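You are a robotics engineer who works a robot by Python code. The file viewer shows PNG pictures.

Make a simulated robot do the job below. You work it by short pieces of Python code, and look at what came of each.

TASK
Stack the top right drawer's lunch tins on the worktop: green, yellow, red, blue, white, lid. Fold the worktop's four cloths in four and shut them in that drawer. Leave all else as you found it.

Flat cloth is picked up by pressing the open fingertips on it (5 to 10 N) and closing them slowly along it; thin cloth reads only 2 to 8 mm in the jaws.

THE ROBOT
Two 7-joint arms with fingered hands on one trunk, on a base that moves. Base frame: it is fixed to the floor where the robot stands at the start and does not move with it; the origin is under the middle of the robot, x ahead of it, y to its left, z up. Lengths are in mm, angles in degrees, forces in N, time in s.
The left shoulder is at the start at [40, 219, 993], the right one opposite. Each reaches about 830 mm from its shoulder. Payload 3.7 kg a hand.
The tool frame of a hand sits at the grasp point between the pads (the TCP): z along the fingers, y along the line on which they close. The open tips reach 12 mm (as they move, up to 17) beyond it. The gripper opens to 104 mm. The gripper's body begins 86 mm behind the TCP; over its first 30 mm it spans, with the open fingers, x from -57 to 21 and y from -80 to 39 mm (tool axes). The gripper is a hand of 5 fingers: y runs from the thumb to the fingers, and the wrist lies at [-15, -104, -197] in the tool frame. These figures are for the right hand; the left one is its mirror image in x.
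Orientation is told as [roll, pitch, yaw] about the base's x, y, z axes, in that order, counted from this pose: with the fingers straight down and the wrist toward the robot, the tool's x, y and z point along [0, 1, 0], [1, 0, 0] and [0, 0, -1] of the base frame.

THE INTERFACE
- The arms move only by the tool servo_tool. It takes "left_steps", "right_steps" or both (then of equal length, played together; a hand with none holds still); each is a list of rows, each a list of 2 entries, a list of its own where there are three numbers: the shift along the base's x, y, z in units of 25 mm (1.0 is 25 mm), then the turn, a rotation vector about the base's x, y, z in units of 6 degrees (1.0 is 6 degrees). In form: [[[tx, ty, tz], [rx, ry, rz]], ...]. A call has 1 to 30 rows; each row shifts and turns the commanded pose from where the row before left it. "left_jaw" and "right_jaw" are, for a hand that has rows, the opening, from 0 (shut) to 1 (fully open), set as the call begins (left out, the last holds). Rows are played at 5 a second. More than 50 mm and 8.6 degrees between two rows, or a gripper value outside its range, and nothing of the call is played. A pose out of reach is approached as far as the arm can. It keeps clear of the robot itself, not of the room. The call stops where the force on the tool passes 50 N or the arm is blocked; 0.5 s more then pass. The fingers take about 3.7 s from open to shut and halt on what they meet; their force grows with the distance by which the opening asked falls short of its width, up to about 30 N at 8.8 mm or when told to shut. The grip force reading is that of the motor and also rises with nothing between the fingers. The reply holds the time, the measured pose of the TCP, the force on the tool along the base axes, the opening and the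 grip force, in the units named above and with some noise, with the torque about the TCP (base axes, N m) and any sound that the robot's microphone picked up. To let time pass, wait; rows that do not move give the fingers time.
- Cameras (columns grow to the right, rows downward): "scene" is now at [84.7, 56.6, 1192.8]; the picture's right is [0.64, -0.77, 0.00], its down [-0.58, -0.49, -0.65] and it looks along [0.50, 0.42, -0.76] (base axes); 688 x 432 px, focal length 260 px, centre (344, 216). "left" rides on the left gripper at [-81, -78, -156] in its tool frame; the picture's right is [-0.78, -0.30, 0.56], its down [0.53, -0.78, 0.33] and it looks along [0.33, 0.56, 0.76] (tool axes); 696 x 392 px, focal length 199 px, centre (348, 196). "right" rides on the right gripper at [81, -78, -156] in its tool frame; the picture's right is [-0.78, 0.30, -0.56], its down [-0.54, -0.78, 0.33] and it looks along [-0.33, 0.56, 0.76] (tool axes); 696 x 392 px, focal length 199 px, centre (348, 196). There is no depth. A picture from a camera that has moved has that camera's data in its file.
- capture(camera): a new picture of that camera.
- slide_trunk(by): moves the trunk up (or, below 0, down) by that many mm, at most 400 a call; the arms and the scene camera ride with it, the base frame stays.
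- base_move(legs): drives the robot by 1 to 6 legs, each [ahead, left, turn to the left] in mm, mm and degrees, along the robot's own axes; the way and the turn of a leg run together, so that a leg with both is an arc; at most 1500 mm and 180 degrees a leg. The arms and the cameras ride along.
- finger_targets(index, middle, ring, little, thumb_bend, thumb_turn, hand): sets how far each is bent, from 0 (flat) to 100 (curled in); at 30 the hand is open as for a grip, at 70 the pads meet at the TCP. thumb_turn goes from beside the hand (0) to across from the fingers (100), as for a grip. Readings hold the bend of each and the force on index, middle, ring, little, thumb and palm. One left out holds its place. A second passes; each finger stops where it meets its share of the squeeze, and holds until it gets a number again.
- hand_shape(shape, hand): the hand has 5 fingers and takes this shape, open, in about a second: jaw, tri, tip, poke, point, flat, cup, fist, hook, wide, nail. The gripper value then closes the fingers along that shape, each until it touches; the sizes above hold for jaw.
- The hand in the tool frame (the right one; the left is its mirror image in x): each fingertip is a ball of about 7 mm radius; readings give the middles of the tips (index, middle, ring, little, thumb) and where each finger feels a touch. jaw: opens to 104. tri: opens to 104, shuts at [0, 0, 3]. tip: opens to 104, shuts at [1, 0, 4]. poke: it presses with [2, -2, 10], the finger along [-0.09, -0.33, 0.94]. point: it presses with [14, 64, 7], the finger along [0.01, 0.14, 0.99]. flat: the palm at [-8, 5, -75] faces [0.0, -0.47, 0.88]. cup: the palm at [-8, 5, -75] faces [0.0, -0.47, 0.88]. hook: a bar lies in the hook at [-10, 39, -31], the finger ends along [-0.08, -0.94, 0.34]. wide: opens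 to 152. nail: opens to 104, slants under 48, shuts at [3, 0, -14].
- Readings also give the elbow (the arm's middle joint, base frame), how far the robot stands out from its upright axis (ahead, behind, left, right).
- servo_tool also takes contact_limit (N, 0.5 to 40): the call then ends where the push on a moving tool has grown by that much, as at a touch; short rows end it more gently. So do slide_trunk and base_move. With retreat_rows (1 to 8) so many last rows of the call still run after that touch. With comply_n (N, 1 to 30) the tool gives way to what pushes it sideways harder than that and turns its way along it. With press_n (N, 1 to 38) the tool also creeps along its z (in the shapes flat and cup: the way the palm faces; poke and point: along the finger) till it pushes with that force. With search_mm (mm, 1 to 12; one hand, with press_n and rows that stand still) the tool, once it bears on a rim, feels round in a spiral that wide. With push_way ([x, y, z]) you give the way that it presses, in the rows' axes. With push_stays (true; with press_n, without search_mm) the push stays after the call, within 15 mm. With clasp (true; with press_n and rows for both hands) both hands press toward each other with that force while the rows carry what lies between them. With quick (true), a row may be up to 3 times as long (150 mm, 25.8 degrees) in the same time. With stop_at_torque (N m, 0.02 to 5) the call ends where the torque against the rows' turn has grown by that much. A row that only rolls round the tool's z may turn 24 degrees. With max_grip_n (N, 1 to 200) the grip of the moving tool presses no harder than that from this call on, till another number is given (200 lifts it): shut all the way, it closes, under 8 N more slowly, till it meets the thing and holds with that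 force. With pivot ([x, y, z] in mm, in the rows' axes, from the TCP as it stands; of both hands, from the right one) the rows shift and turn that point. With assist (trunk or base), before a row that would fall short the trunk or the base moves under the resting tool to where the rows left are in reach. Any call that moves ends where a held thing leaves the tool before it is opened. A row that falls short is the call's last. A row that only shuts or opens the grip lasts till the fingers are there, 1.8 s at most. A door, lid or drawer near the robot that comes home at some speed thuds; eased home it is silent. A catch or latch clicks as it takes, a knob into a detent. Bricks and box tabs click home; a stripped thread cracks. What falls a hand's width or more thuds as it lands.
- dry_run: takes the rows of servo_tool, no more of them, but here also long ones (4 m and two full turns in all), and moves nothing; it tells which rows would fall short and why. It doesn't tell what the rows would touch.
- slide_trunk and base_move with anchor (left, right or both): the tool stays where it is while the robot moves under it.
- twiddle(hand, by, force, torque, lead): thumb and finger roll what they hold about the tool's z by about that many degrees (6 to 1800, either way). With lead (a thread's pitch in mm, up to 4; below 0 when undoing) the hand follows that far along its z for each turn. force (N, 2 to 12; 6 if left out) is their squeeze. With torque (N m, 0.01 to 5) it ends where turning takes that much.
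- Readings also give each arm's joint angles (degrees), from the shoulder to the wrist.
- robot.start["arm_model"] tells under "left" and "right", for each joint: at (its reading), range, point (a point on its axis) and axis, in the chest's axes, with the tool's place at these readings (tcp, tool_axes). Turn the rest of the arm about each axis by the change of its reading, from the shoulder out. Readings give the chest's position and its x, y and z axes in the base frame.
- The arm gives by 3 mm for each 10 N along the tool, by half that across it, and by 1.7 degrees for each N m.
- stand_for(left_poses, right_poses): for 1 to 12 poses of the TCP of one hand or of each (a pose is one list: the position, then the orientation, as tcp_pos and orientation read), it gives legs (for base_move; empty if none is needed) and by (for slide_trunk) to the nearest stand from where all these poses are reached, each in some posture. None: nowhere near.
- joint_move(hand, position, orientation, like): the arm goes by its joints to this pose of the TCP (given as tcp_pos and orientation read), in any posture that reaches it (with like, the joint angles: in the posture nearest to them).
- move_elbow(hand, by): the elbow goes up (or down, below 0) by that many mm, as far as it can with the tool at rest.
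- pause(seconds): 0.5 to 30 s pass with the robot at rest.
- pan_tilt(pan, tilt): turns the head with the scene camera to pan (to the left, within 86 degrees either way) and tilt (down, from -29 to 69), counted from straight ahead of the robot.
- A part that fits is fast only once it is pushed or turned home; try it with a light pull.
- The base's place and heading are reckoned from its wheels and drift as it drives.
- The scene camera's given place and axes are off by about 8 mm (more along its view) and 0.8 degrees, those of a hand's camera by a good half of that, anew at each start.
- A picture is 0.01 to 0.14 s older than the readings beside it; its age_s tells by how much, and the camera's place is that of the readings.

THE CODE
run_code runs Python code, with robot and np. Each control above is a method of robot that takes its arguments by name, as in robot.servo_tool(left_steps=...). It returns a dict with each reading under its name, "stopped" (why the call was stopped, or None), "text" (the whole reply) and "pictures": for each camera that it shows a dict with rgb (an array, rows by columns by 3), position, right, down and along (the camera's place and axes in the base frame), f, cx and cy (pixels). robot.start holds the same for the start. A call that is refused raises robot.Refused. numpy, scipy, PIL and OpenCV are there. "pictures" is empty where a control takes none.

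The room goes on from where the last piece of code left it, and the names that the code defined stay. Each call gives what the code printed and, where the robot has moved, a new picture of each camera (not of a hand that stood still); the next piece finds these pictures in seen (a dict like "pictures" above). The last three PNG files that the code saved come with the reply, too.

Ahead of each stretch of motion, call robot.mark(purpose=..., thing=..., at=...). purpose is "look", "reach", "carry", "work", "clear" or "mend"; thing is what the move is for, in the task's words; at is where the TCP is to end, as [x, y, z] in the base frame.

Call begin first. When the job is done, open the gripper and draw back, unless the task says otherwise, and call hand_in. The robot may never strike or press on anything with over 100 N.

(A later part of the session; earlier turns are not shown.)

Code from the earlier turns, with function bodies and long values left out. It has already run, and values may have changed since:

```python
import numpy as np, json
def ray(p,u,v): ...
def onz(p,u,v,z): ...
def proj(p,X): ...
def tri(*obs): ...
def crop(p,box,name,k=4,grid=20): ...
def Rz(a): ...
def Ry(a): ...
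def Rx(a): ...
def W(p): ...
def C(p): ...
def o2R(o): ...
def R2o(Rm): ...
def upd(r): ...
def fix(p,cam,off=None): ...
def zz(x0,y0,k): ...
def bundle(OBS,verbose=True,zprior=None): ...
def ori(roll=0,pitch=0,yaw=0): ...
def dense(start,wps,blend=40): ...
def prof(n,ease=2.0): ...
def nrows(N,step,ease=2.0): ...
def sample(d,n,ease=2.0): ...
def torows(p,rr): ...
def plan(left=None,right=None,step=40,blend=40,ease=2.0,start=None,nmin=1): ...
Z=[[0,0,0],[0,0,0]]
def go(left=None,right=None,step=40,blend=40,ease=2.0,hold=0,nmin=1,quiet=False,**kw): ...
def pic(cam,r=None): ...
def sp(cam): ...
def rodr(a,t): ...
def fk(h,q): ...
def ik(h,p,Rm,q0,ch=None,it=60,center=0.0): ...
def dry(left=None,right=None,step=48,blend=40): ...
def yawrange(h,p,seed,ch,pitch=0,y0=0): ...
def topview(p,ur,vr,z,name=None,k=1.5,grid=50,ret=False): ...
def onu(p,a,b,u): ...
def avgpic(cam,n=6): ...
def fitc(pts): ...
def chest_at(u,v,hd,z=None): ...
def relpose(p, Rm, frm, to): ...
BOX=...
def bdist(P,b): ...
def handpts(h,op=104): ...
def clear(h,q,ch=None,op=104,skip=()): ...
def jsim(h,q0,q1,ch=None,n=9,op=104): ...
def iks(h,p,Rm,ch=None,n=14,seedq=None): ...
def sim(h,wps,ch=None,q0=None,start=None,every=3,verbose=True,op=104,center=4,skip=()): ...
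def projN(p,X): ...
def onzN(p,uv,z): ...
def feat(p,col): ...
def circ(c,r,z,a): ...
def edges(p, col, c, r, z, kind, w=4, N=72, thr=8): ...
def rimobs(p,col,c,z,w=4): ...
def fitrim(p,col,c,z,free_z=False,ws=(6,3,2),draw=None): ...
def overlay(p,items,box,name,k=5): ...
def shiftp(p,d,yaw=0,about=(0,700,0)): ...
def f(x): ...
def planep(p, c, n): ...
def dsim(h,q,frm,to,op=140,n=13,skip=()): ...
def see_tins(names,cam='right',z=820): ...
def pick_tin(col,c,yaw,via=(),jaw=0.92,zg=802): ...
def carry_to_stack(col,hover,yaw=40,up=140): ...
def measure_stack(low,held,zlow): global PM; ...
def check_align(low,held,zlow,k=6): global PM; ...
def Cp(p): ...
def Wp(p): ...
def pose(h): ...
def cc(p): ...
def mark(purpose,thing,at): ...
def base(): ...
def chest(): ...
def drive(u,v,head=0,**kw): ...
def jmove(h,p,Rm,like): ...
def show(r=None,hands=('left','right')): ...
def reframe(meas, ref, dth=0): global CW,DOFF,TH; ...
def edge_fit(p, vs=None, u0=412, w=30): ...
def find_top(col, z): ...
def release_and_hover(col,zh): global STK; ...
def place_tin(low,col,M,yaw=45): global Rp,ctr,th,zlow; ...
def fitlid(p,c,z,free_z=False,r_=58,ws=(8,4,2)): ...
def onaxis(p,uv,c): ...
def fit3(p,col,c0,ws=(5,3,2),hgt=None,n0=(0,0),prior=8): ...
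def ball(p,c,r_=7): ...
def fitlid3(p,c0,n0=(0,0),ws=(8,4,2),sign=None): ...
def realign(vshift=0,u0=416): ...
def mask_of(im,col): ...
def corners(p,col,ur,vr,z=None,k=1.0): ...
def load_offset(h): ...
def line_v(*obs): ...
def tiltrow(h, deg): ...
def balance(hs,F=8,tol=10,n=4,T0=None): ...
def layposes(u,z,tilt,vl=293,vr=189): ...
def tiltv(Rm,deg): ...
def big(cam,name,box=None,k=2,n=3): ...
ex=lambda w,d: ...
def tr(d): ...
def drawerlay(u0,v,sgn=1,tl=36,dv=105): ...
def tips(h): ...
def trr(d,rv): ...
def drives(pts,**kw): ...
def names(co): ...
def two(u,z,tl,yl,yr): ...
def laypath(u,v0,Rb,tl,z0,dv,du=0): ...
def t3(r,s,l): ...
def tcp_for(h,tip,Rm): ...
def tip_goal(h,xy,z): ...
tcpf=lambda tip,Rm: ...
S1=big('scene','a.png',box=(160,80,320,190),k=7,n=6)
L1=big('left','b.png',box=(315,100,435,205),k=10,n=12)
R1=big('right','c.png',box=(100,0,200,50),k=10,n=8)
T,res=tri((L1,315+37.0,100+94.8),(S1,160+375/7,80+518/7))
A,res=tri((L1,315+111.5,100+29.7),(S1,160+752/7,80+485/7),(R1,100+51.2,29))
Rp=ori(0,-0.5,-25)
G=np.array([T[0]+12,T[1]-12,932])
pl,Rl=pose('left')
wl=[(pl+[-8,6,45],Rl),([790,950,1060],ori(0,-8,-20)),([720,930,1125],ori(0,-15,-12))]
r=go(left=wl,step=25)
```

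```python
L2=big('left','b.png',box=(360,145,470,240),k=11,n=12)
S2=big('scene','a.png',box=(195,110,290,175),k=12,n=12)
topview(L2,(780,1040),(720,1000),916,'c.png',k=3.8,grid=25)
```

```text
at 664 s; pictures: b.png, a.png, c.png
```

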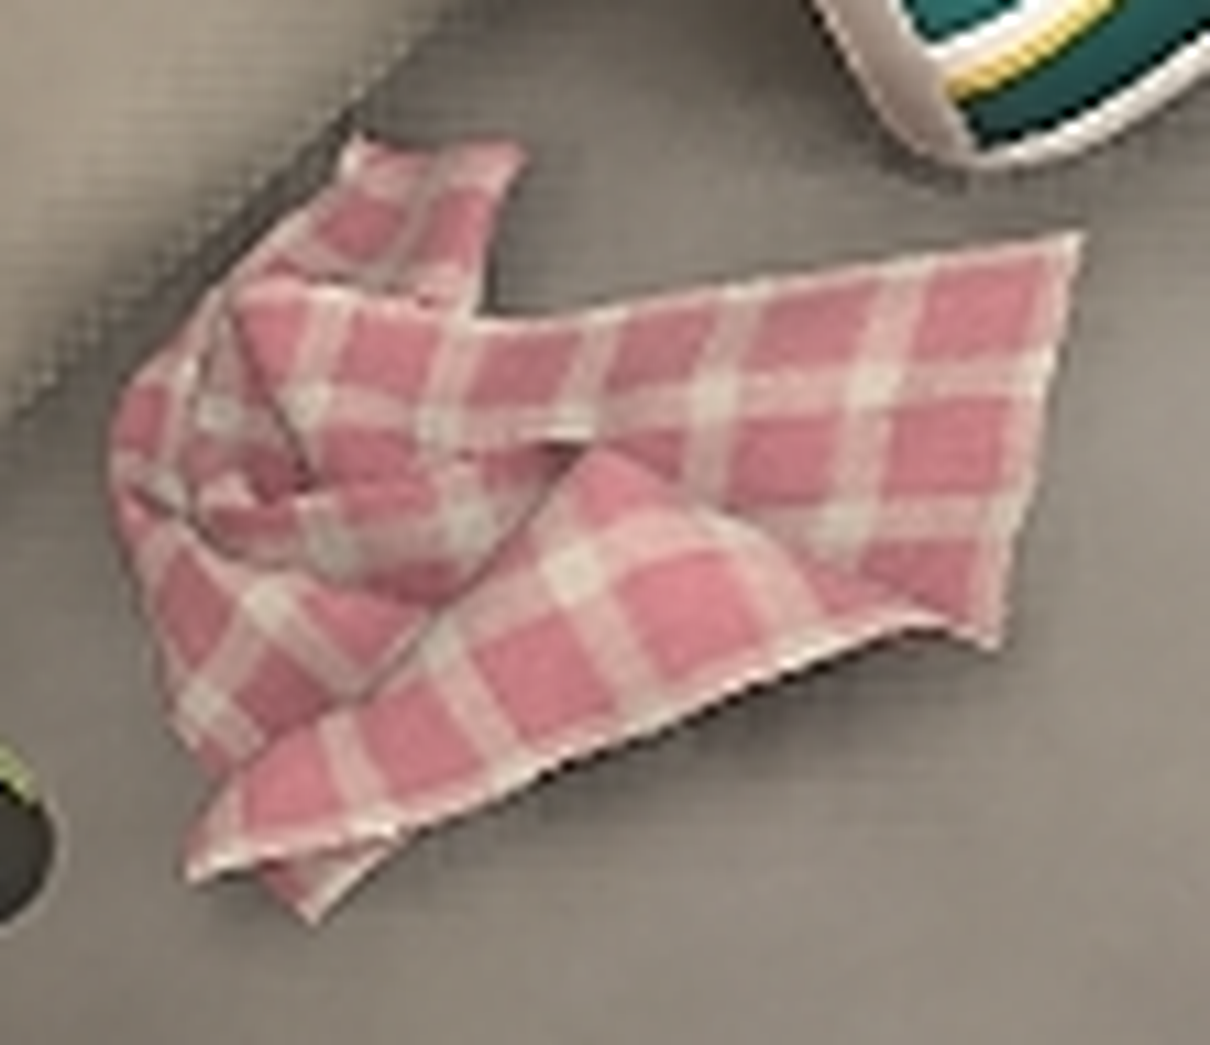

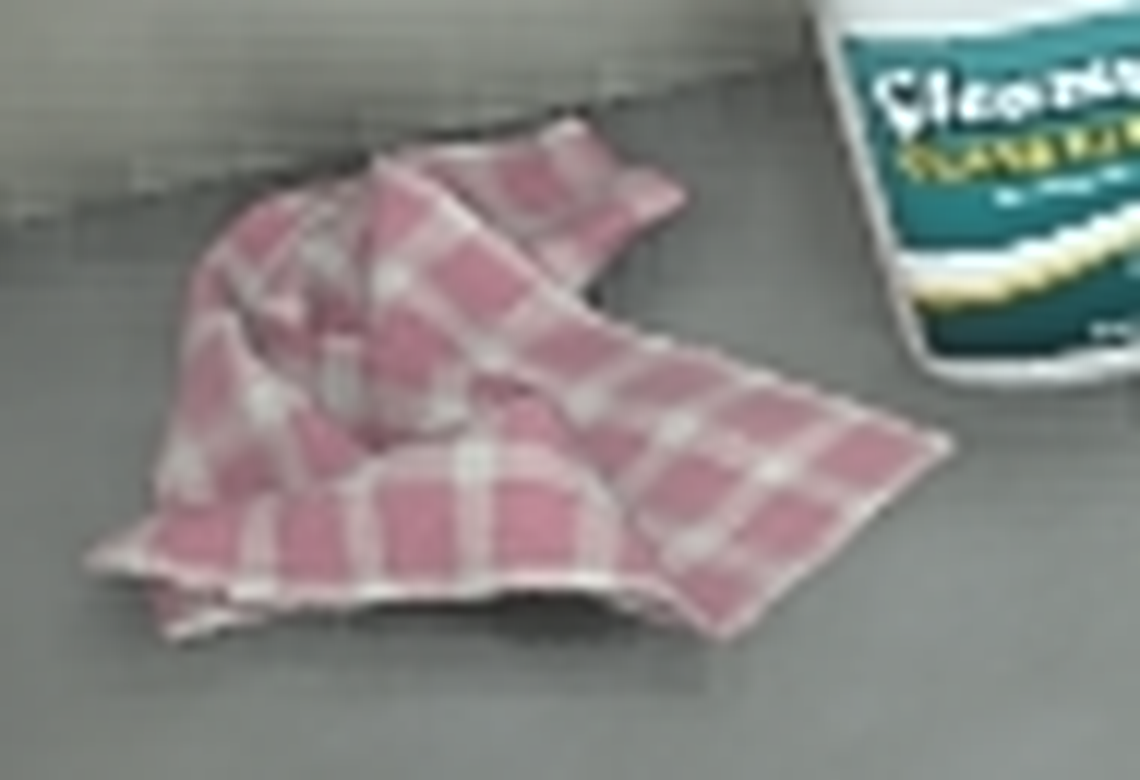

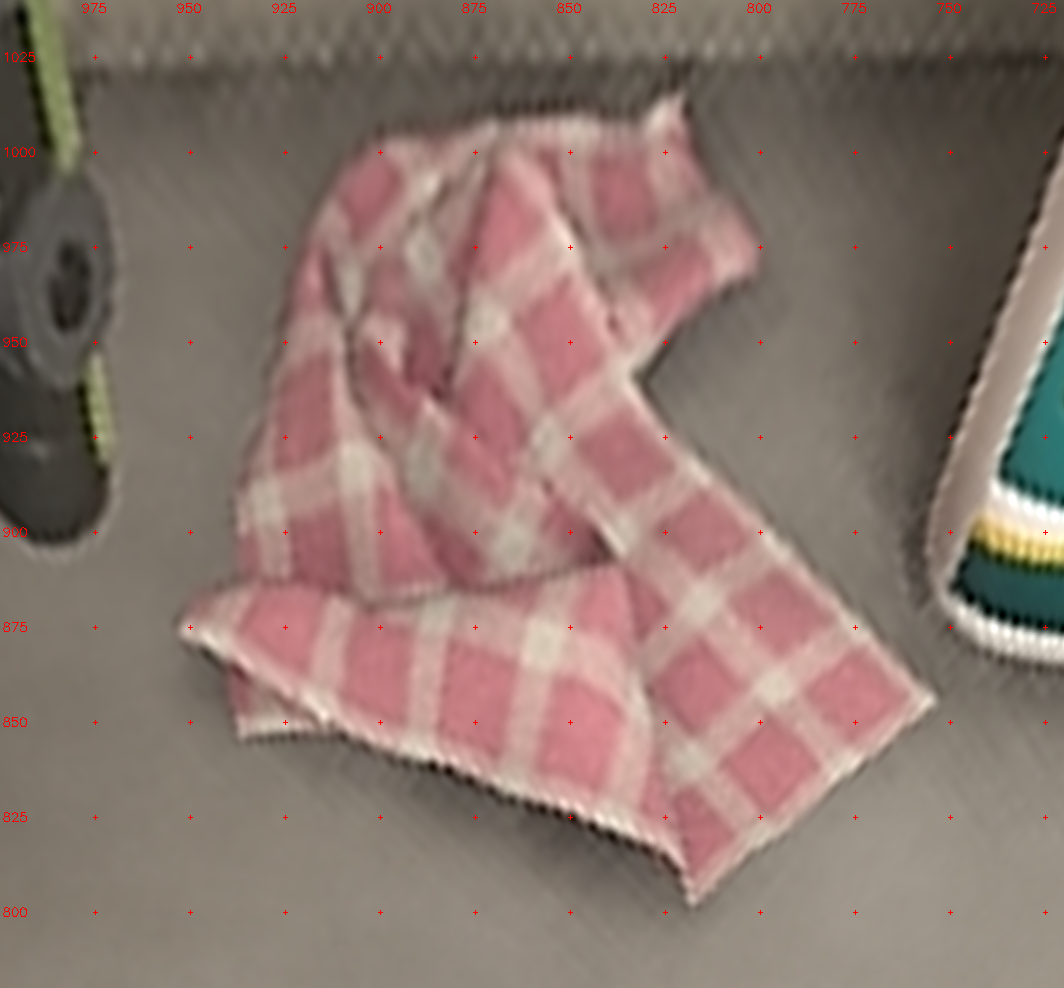

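```python
def LP(x,y): return (L2,360+x/11,145+y/11)
def SP(x,y): return (S2,195+x/12,110+y/12)
for nm,a,b in [('A',(1085,233),(953,440)),('K',(1000,648),(722,640)),('B',(187,880),(85,560)),('D',(315,922),(172,640)),('flap',(597,450),(520,398)),('peak',(235,290),(378,158))]:
    print(nm,tri(LP(*a),SP(*b)))
Rp=ori(0,-0.8,22)
G=np.array([836,796,932.])
wl=[([745,860,1030],ori(0,-8,5)),(G+[-25,12,35],ori(0,-2,20)),(G+[-3,1,12],Rp),(G,Rp)]
BOX['bottle']=([868,655,914],[930,757,1060]);BOX['trigger']=([875,670,1060],[925,792,1190])
print(sim('left',wl,op=40,skip=('counter',),every=2))
dry(left=wl);
```

```text
A (array([848.6, 757.3, 922. ]), array([1.8, 1.8]))
K (array([796.8, 819.7, 922.7]), array([1., 1.]))
B (array([857.9, 949.6, 934.7]), array([0.8, 0.8]))
D (array([842.2, 936.9, 920.6]), array([1.4, 1.4]))
flap (array([847.5, 845. , 961. ]), array([2.9, 2.9]))
peak (array([945.7, 868.4, 961.5]), array([0.7, 0.7]))
0 [ 719.  930. 1121.] q [ 74.  73. -60. 120.  52. -74.  55.] err 0 0 elb [ 444. 1227. 1211.] (60, 'stack', 'upper')
2 [ 731.  898. 1079.] q [ 73.  63. -65. 116.  43. -81.  66.] err 0 0 elb [ 479. 1188. 1192.] (91, 'stack', 'upper')
4 [ 745.  866. 1038.] q [ 72.  53. -69. 108.  38. -87.  74.] err 0 0 elb [ 508. 1144. 1173.] (102, 'trigger', 'fing')
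6 [ 773.  838. 1003.] q [ 72.  43. -71.  95.  35. -89.  79.] err 0 0 elb [ 528. 1095. 1160.] (67, 'trigger', 'fing')
8 [807. 813. 971.] q [ 72.  33. -73.  78.  35. -87.  81.] err 0 0 elb [ 541. 1041. 1151.] (33, 'trigger', 'fing')
10 [836. 796. 932.] q [ 71.  25. -74.  60.  34. -80.  80.] err 0 0 elb [ 543.  995. 1142.] (27, 'trigger', 'hand')
(0, (27, 'trigger', 'hand', 10), array([ 71.4,  24.9, -73.7,  60.5,  34.3, -80.2,  79.7]))
6 rows: every row is in reach
at 664 s; pictures: scene
```

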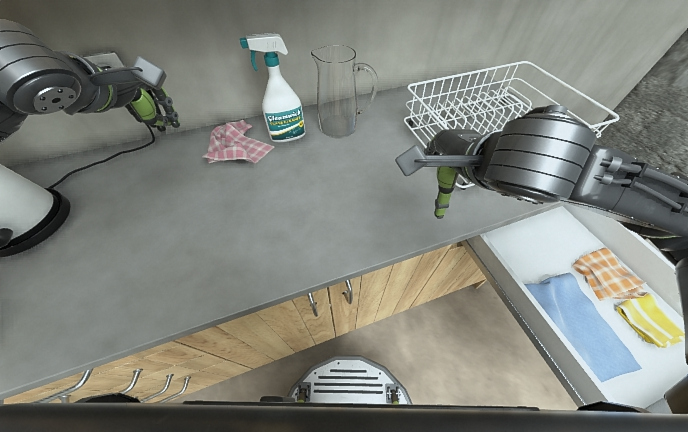

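```python
Rp=ori(0,-0.5,-12)
H=np.array([835,920,985.])
mark('mend','pink cloth',[862,915,930])
r=go(left=[([775,925,1050],ori(0,-7,-12)),(H,Rp)],step=35,left_jaw=0.42)
L3=big('left','b.png',box=(290,90,480,260),k=6,n=8)
topview(L3,(780,1040),(720,1000),916,'c.png',k=3.8,grid=25)
```

```text
left p [835.2 920.2 984.6] o [  0.2  -0.6 -12.3] F [ 0.   0.  -0.1] open 43.8 gf 0.0 ff [0.1, 0.0, 0.0, 0.1, 0.1, 0.0] q [ 70.  53. -67.  79.  56. -62.  36.] elb [ 505. 1144. 1167.]
base [122.2 796.5 -20.5] chest z 1230.6 t 665.7
at 666 s; pictures: scene, left, b.png, c.png
```

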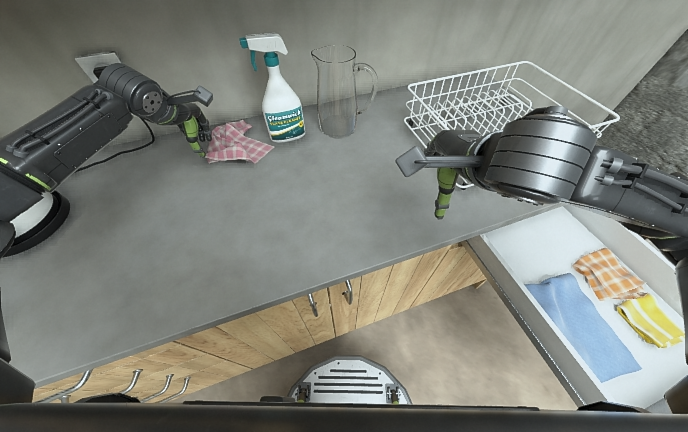

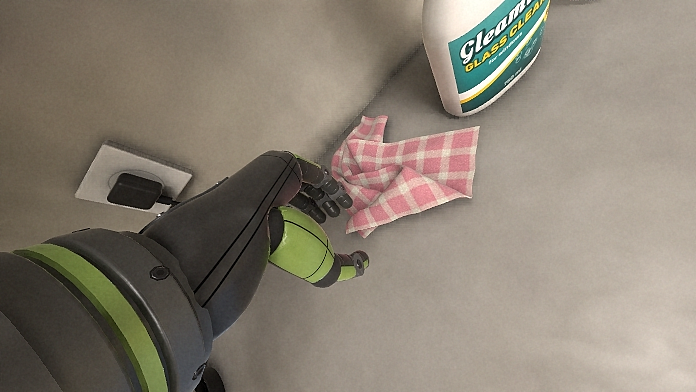

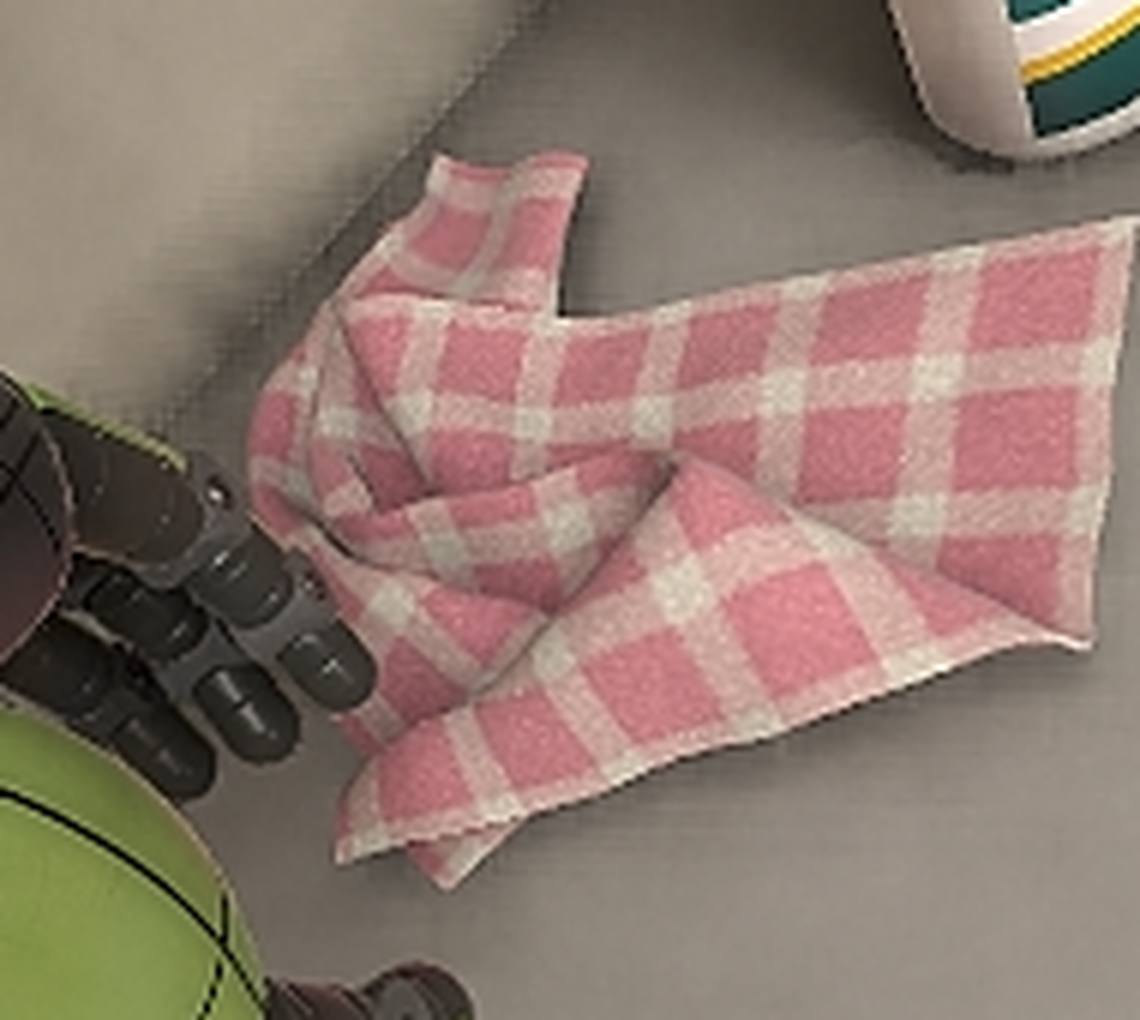

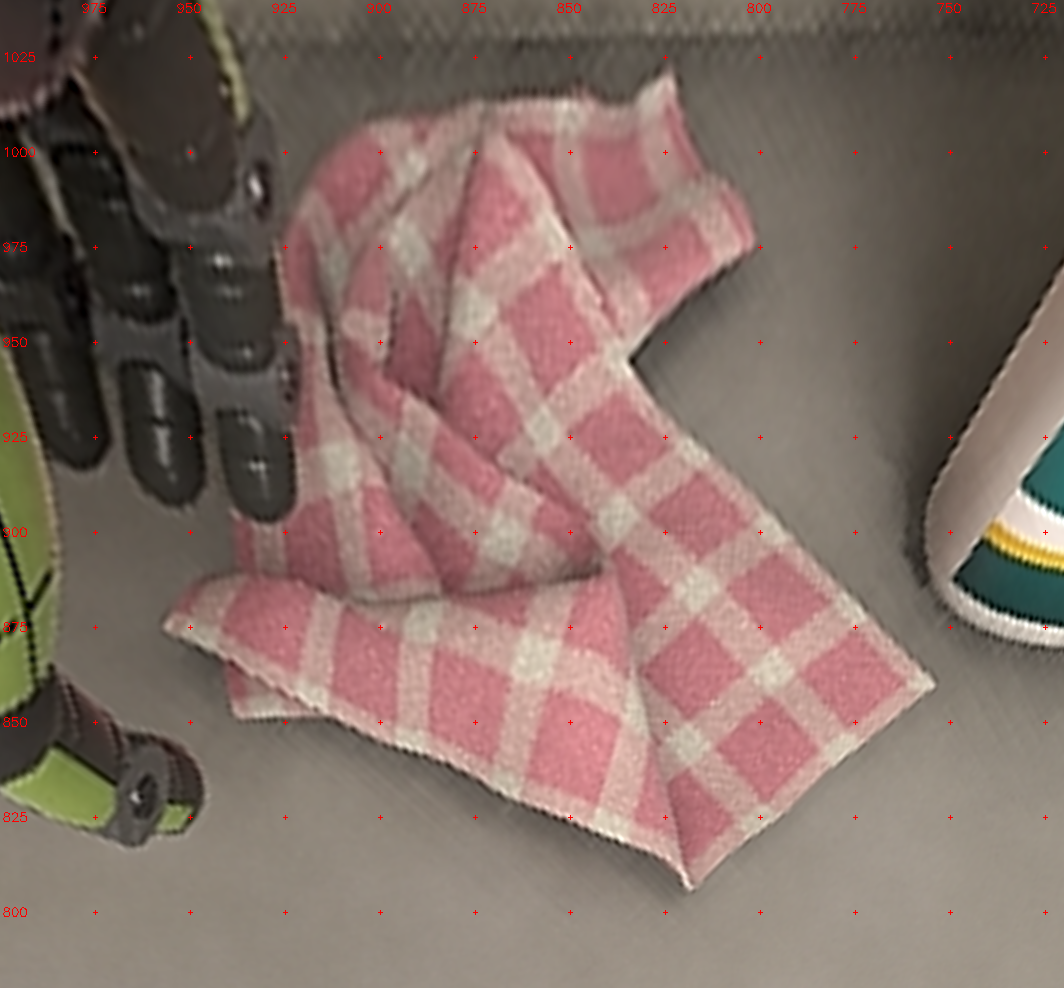

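```python
def L3P(x,y): return (L3,290+x/6,90+y/6)
for nm,a,b in [('A',(1138,215),(953,440)),('K',(1092,650),(722,640)),('B',(336,865),(85,560)),('D',(448,890),(172,640)),('hem1',(497,815),(262,592)),('hem2',(622,780),(367,592)),('cross',(555,655),(362,475)),('ridge1',(450,712),(258,505)),('back',(395,605),(262,398)),('cr2',(685,595),(475,462))]:
    print(nm,tri(L3P(*a),SP(*b)))
print(L3['position'],L2['position'],S2['position'])
```

```text
A (array([858.2, 756.3, 915.4]), array([2.9, 2.9]))
K (array([804.9, 819.9, 915.9]), array([1.5, 1.5]))
B (array([868.6, 953.3, 926.2]), array([0.3, 0.3]))
D (array([854.5, 940.9, 910.1]), array([1., 1.]))
hem1 (array([856.7, 919.3, 916.1]), array([0.1, 0.1]))
hem2 (array([841.1, 893.9, 921.8]), array([0.9, 0.9]))
cross (array([863.1, 887. , 936.6]), array([1.6, 1.6]))
ridge1 (array([880. , 914.7, 921.9]), array([1.6, 1.6]))
back (array([902.6, 907.5, 933.9]), array([1.6, 1.6]))
cr2 (array([849. , 860.9, 944.1]), array([1.3, 1.3]))
[ 739.4  859.6 1139.2] [ 589.5  876.3 1252.6] [ 222.1  765.3 1412.2]
at 666 s; pictures: none, as the robot has not moved
```

```python
Rp=ori(0,-0.9,22)
G=np.array([836,794,932.])
wl=[([822,850,982],ori(0,-1,10)),(G+[-8,6,32],Rp),(G,Rp)]
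print(sim('left',wl,op=40,skip=('counter',),verbose=False))
mark('mend','pink cloth',G)
r=go(left=wl,step=25,blend=20,left_jaw=0.38)
r=robot.servo_tool(left_steps=[Z]*5,press_n=7);show(r,['left']);print(load_offset('left'),tips('left').round())
L4=big('left','b.png',box=(230,80,500,330),k=4)
```

```text
(0, (23, 'trigger', 'fing', 6), array([ 71.2,  24.7, -73.3,  60.6,  33.8, -80.5,  79.7]))
left p [836.4 793.5 931.8] o [-0.2 -1.  22.2] F [ 0.4 -0.1  0.3] open 40.7 gf 0.1 ff [0.0, 0.0, 0.0, 0.0, 0.0, 0.0] q [ 71.  25. -72.  61.  33. -81.  80.] elb [ 541.  995. 1138.]
base [122.2 796.5 -20.5] chest z 1229.8 t 668.4
left p [836.3 792.8 921.8] o [-0.5 -1.  22.1] F [-0.1 -0.2  6.3] open 40.8 gf 0.2 ff [0.1, 0.1, 0.1, 0.0, 5.5, 0.0] q [ 70.  24. -72.  60.  32. -80.  80.] elb [ 539.  993. 1133.]
base [122.2 796.5 -20.5] chest z 1229.9 t 670.0
(np.float64(-31.7), np.float64(-0.7)) [[863. 797. 919.]
 [858. 813. 918.]
 [851. 829. 922.]
 [848. 844. 935.]
 [810. 782. 918.]]
at 670 s; pictures: scene, left, b.png
```

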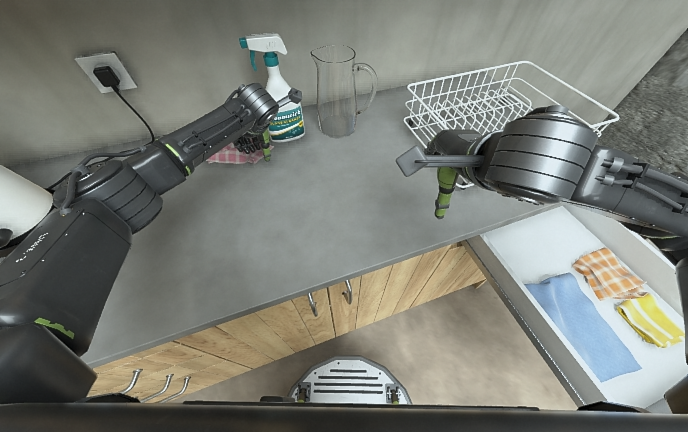

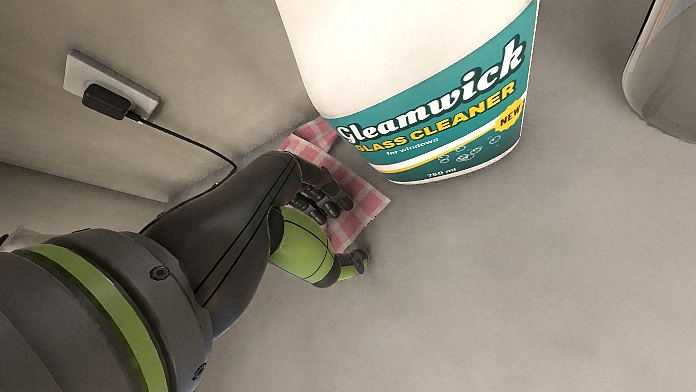

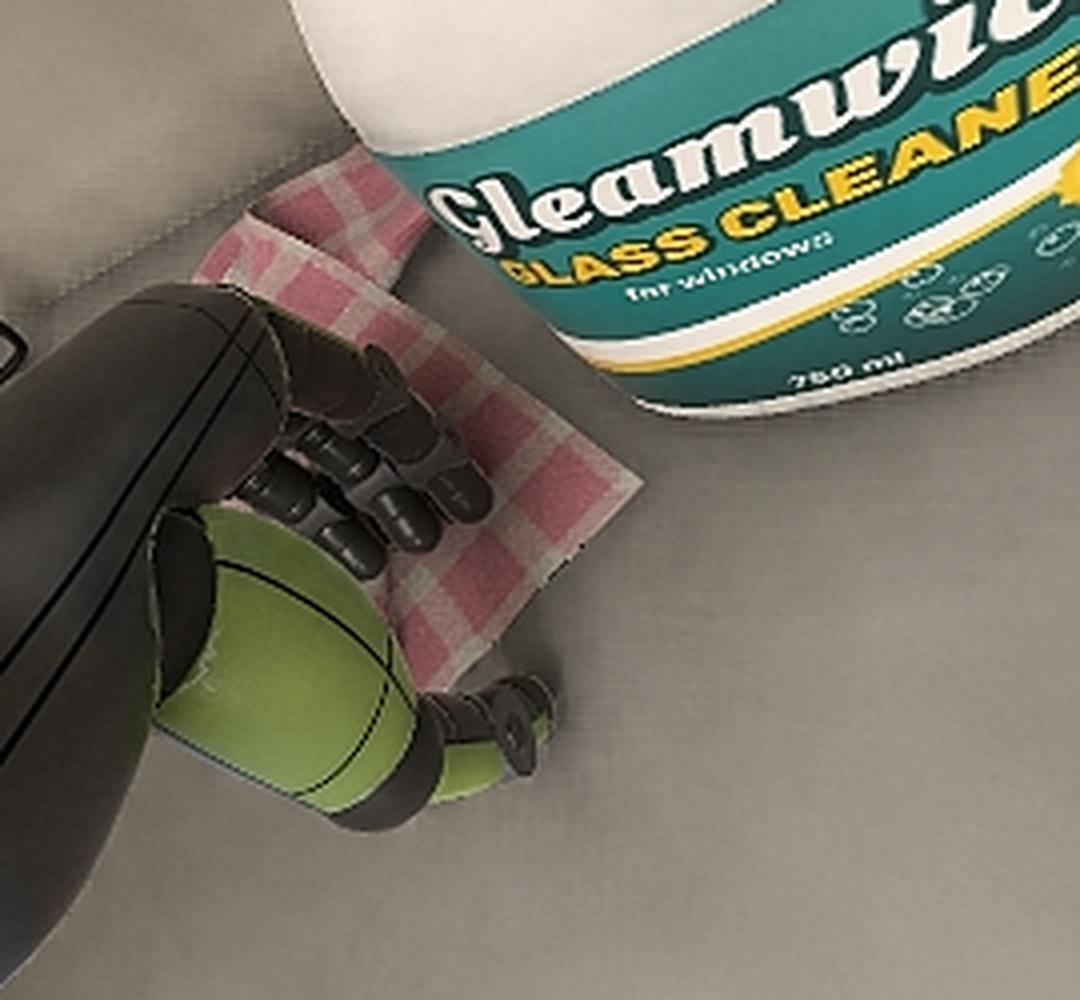

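```python
mark('work','pink cloth',[836,793,922])
ok=balance(['left'],F=7,tol=14,n=4);print(ok,load_offset('left'))
if ok or abs(load_offset('left')[0])<18:
    r=robot.servo_tool(left_steps=[Z]*10,press_n=7,left_jaw=0)
show(None,['left'])
L4=big('left','b.png',box=(230,80,500,330),k=4)
```

```text
load {'left': np.float64(-31.7)} [np.float64(-1.0)]
load {'left': np.float64(-14.4)} [np.float64(-0.2)]
load {'left': np.float64(25.4)} [np.float64(0.0)]
load {'left': np.float64(0.2)} [np.float64(-0.5)]
True (np.float64(0.2), np.float64(4.6))
left p [836.8 792.5 921.5] o [-0.2 -0.5 22.1] F [-0.4 -0.   7.9] open 40.0 gf 0.1 ff [0.0, 0.0, 0.0, 0.0, 3.2, 0.0] q [ 70.  24. -72.  59.  33. -80.  79.] elb [ 540.  991. 1134.]
base [122.2 796.5 -20.5] chest z 1229.9 t 673.0
at 677 s; pictures: scene, left, b.png
```

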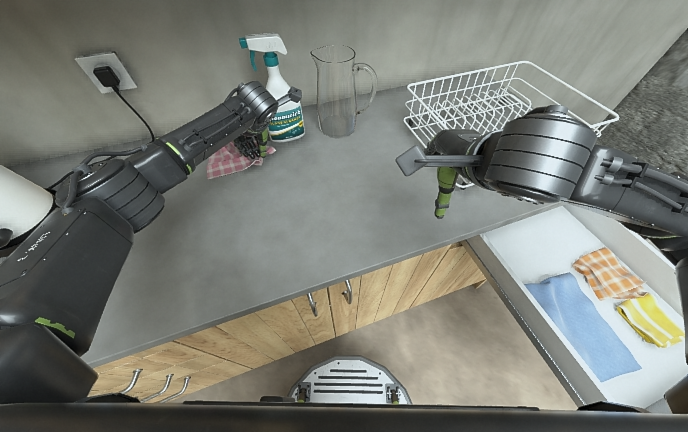

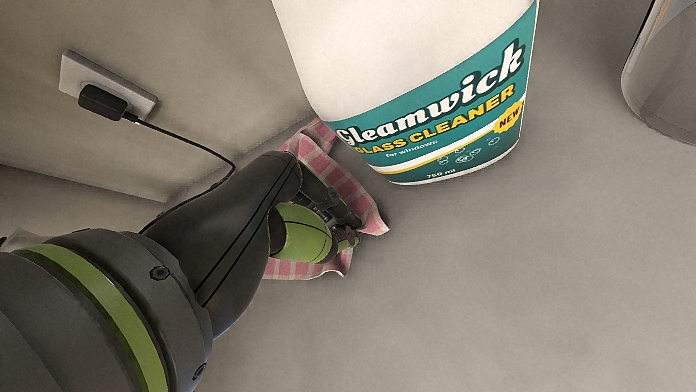

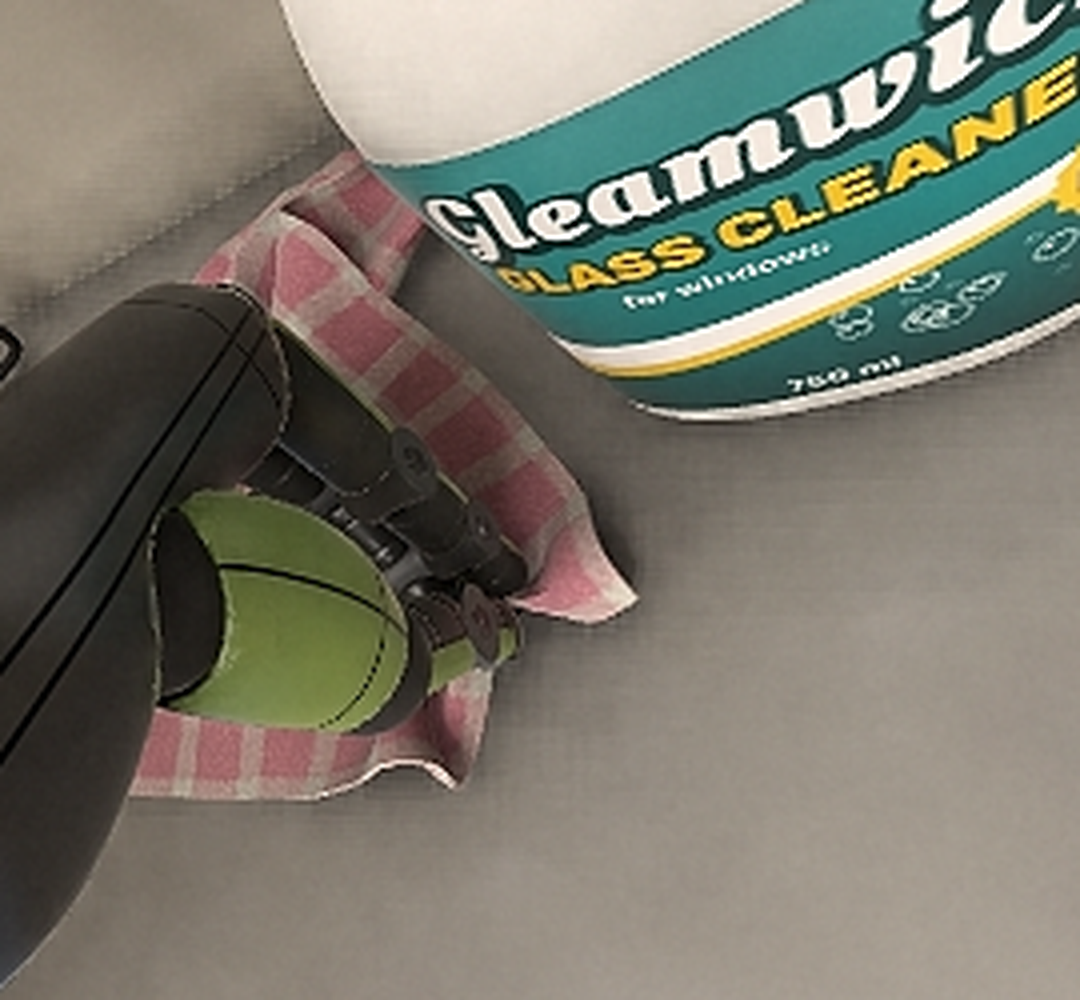

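```python
show(r,['left'])
pl,Rl=pose('left')
wl=[(pl+[-12,8,30],Rl),([775,845,1030],ori(0,-8,8)),([715,890,1165],ori(0,-20,-15))]
print(sim('left',wl,op=10,verbose=False,skip=('counter',)))
mark('carry','pink cloth',wl[-1][0])
r=go(left=wl,step=25,hold=2)
L2=big('left','b.png',k=2)
S2=big('scene','a.png',box=(100,20,340,220),k=5,n=4)
```

```text
left p [836.9 792.  922. ] o [-0.2 -0.3 22. ] F [-0.2 -0.3  7. ] open 0.0 gf 30.1 ff [0.1, 0.0, 0.0, 0.0, 0.3, 0.0] q [ 70.  24. -72.  58.  33. -80.  79.] elb [ 539.  990. 1134.]
base [122.2 796.5 -20.5] chest z 1229.9 t 677.2
(0, (28, 'trigger', 'fing', 2), array([ 81.9,  68.8, -63. , 121.6,  50.2, -75.8,  57.1]))
left p [ 714.4  891.5 1160.5] o [  0.3 -19.9 -14.9] F [ 7.5 -8.1 -1.5] open 0.0 gf 30.2 ff [0.0, 0.0, 0.0, 0.0, 0.1, 0.1] q [ 78.  68. -59. 122.  49. -78.  57.] elb [ 464. 1208. 1214.]
base [122.2 796.5 -20.5] chest z 1230.8 t 680.5
at 684 s; pictures: scene, left, b.png, a.png
```

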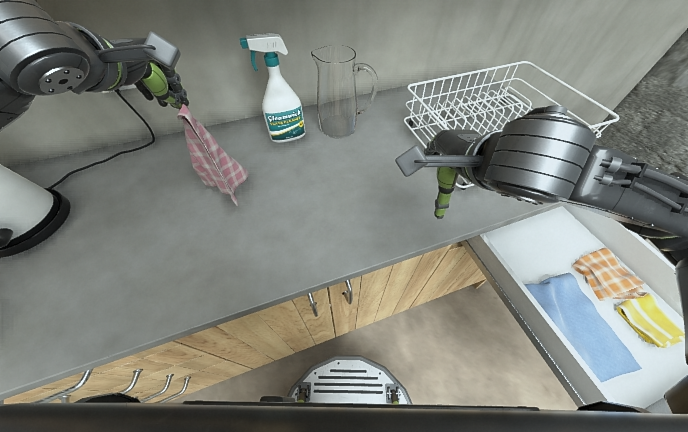

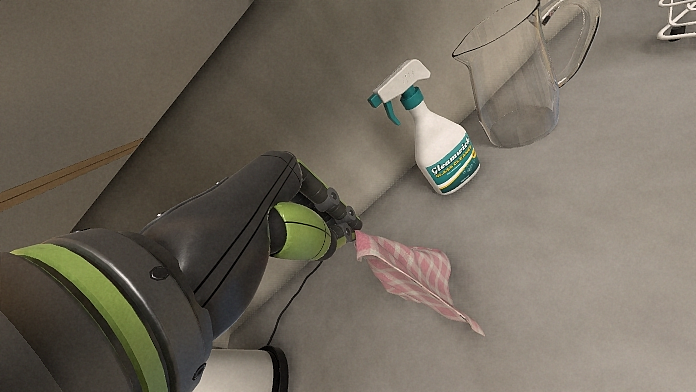

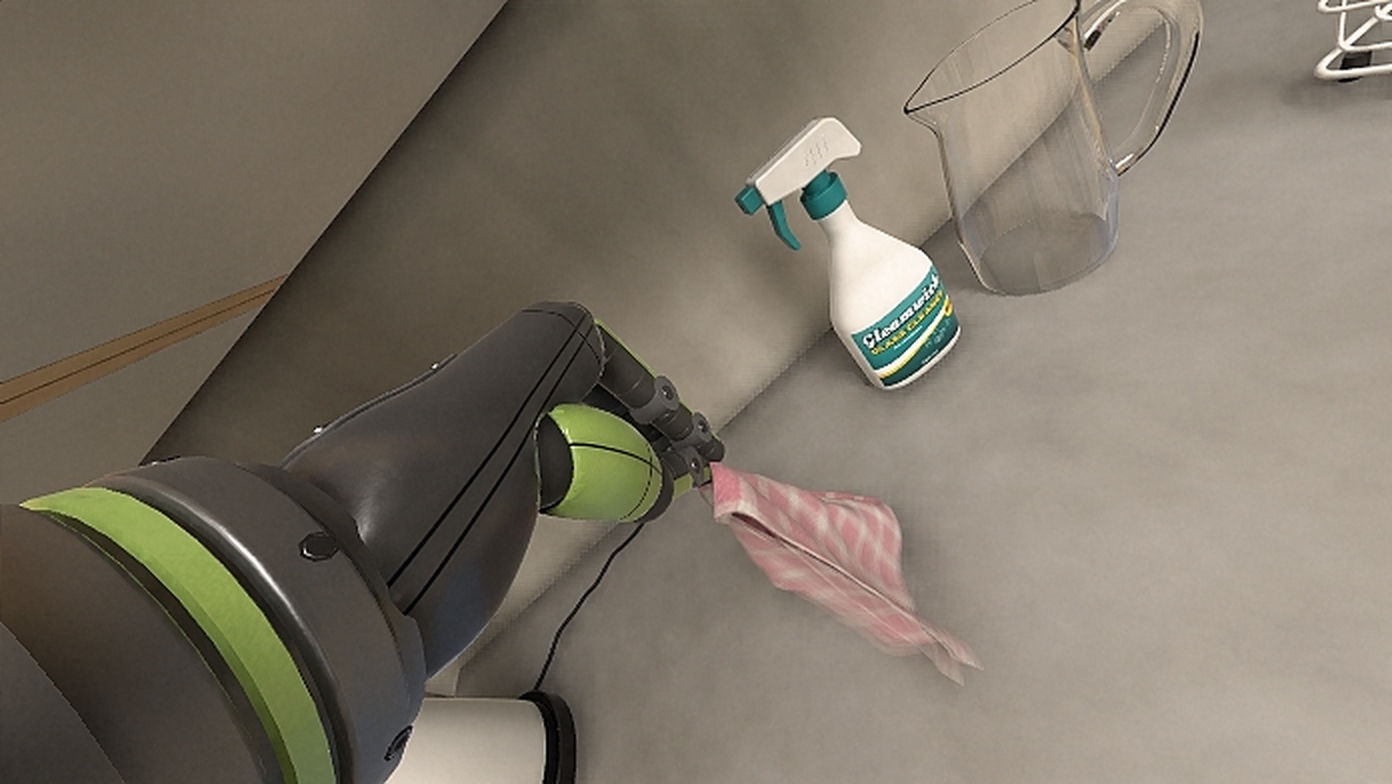

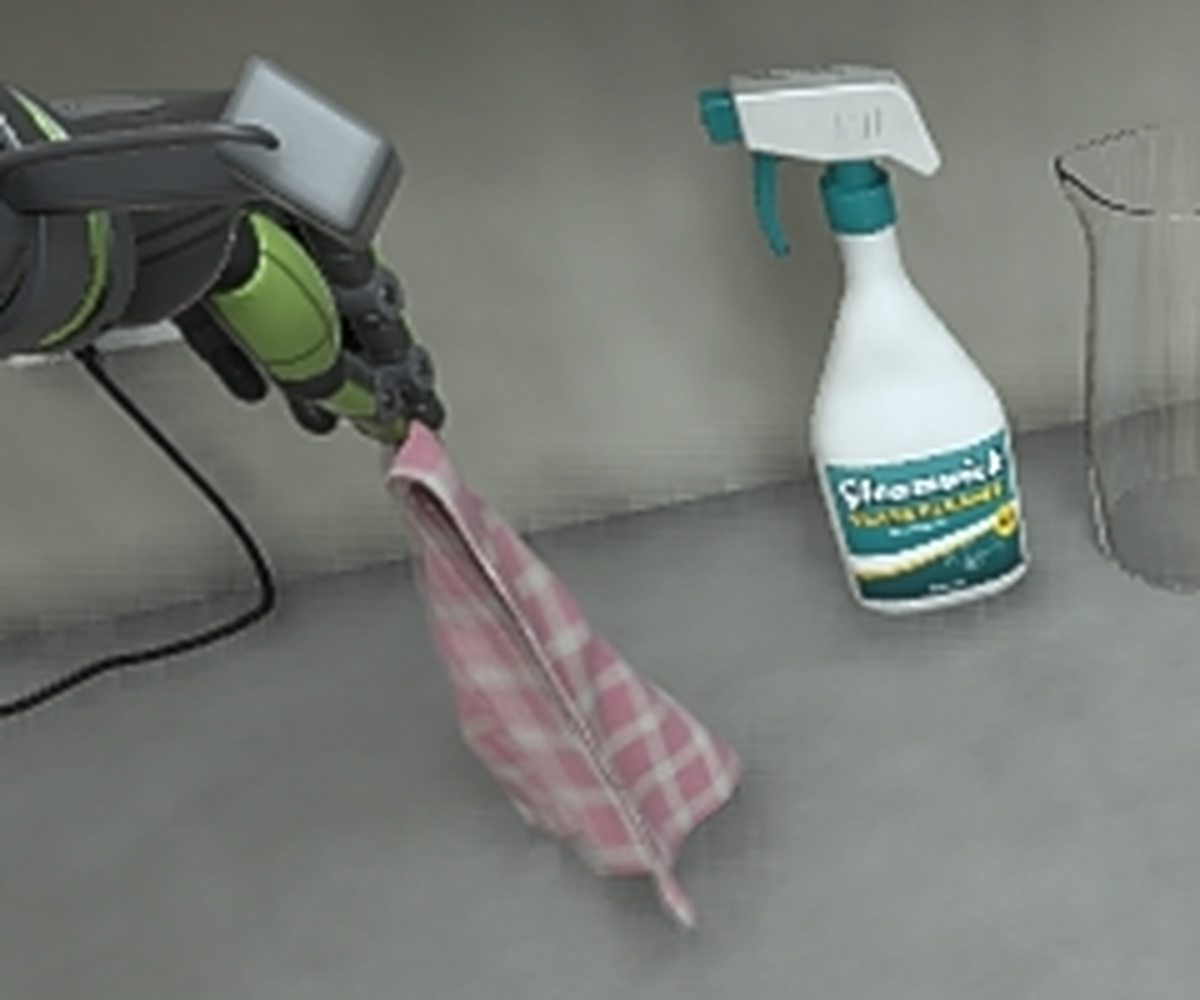

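```python
r=robot.pause(seconds=1.0);show(r,['left']);print(r['text'][-600:])
L2=big('left','b.png',box=(330,200,520,360),k=6,n=1)
S2=big('scene','a.png',box=(150,80,290,220),k=7,n=1)
R2=big('right','c.png',k=2,n=1)
```

```text
left p [ 714.5  891.6 1160.9] o [  0.3 -19.9 -14.9] F [ 0.3 -1.3  0.1] open 0.0 gf 29.6 ff [0.0, 0.1, 0.1, 0.0, 0.0, 0.0] q [ 78.  68. -59. 122.  49. -78.  57.] elb [ 464. 1208. 1214.]
base [122.2 796.5 -20.5] chest z 1230.8 t 685.4
nd: [31.0, 30.0, 30.0, 30.0, 30.0, 97.0]
right_finger forces: [0.0, 0.0, 0.0, 0.0, 0.0, 0.0]
right_fingertips: [[6.5, 58.6, 3.5], [-11.1, 59.5, 4.2], [-26.8, 58.4, -0.3], [-42.9, 58.5, -19.9], [0.5, -59.1, 2.5]]
right_joint angles: [66.4, 44.6, -59.2, 140.6, 40.2, -105.4, 74.8]
right_elbow: [53.9, 341.1, 1145.2]
trunk travel left (down, up): [-468.0, 4.0]
robot x, y, heading: [-152.3, 801.4, -7.1]
stands out: [550.0, 290.0, 580.0, 500.0]
chest position: [-149.2, 800.9, 1230.8]
chest axes: [[0.9922, -0.1249, -0.0021], [0.1249, 0.9922, -0.0006], [0.0022, 0.0004, 1.0]]
head pan, tilt: [0.1, 55.0]
at 685 s; pictures: scene, b.png, a.png, c.png
```

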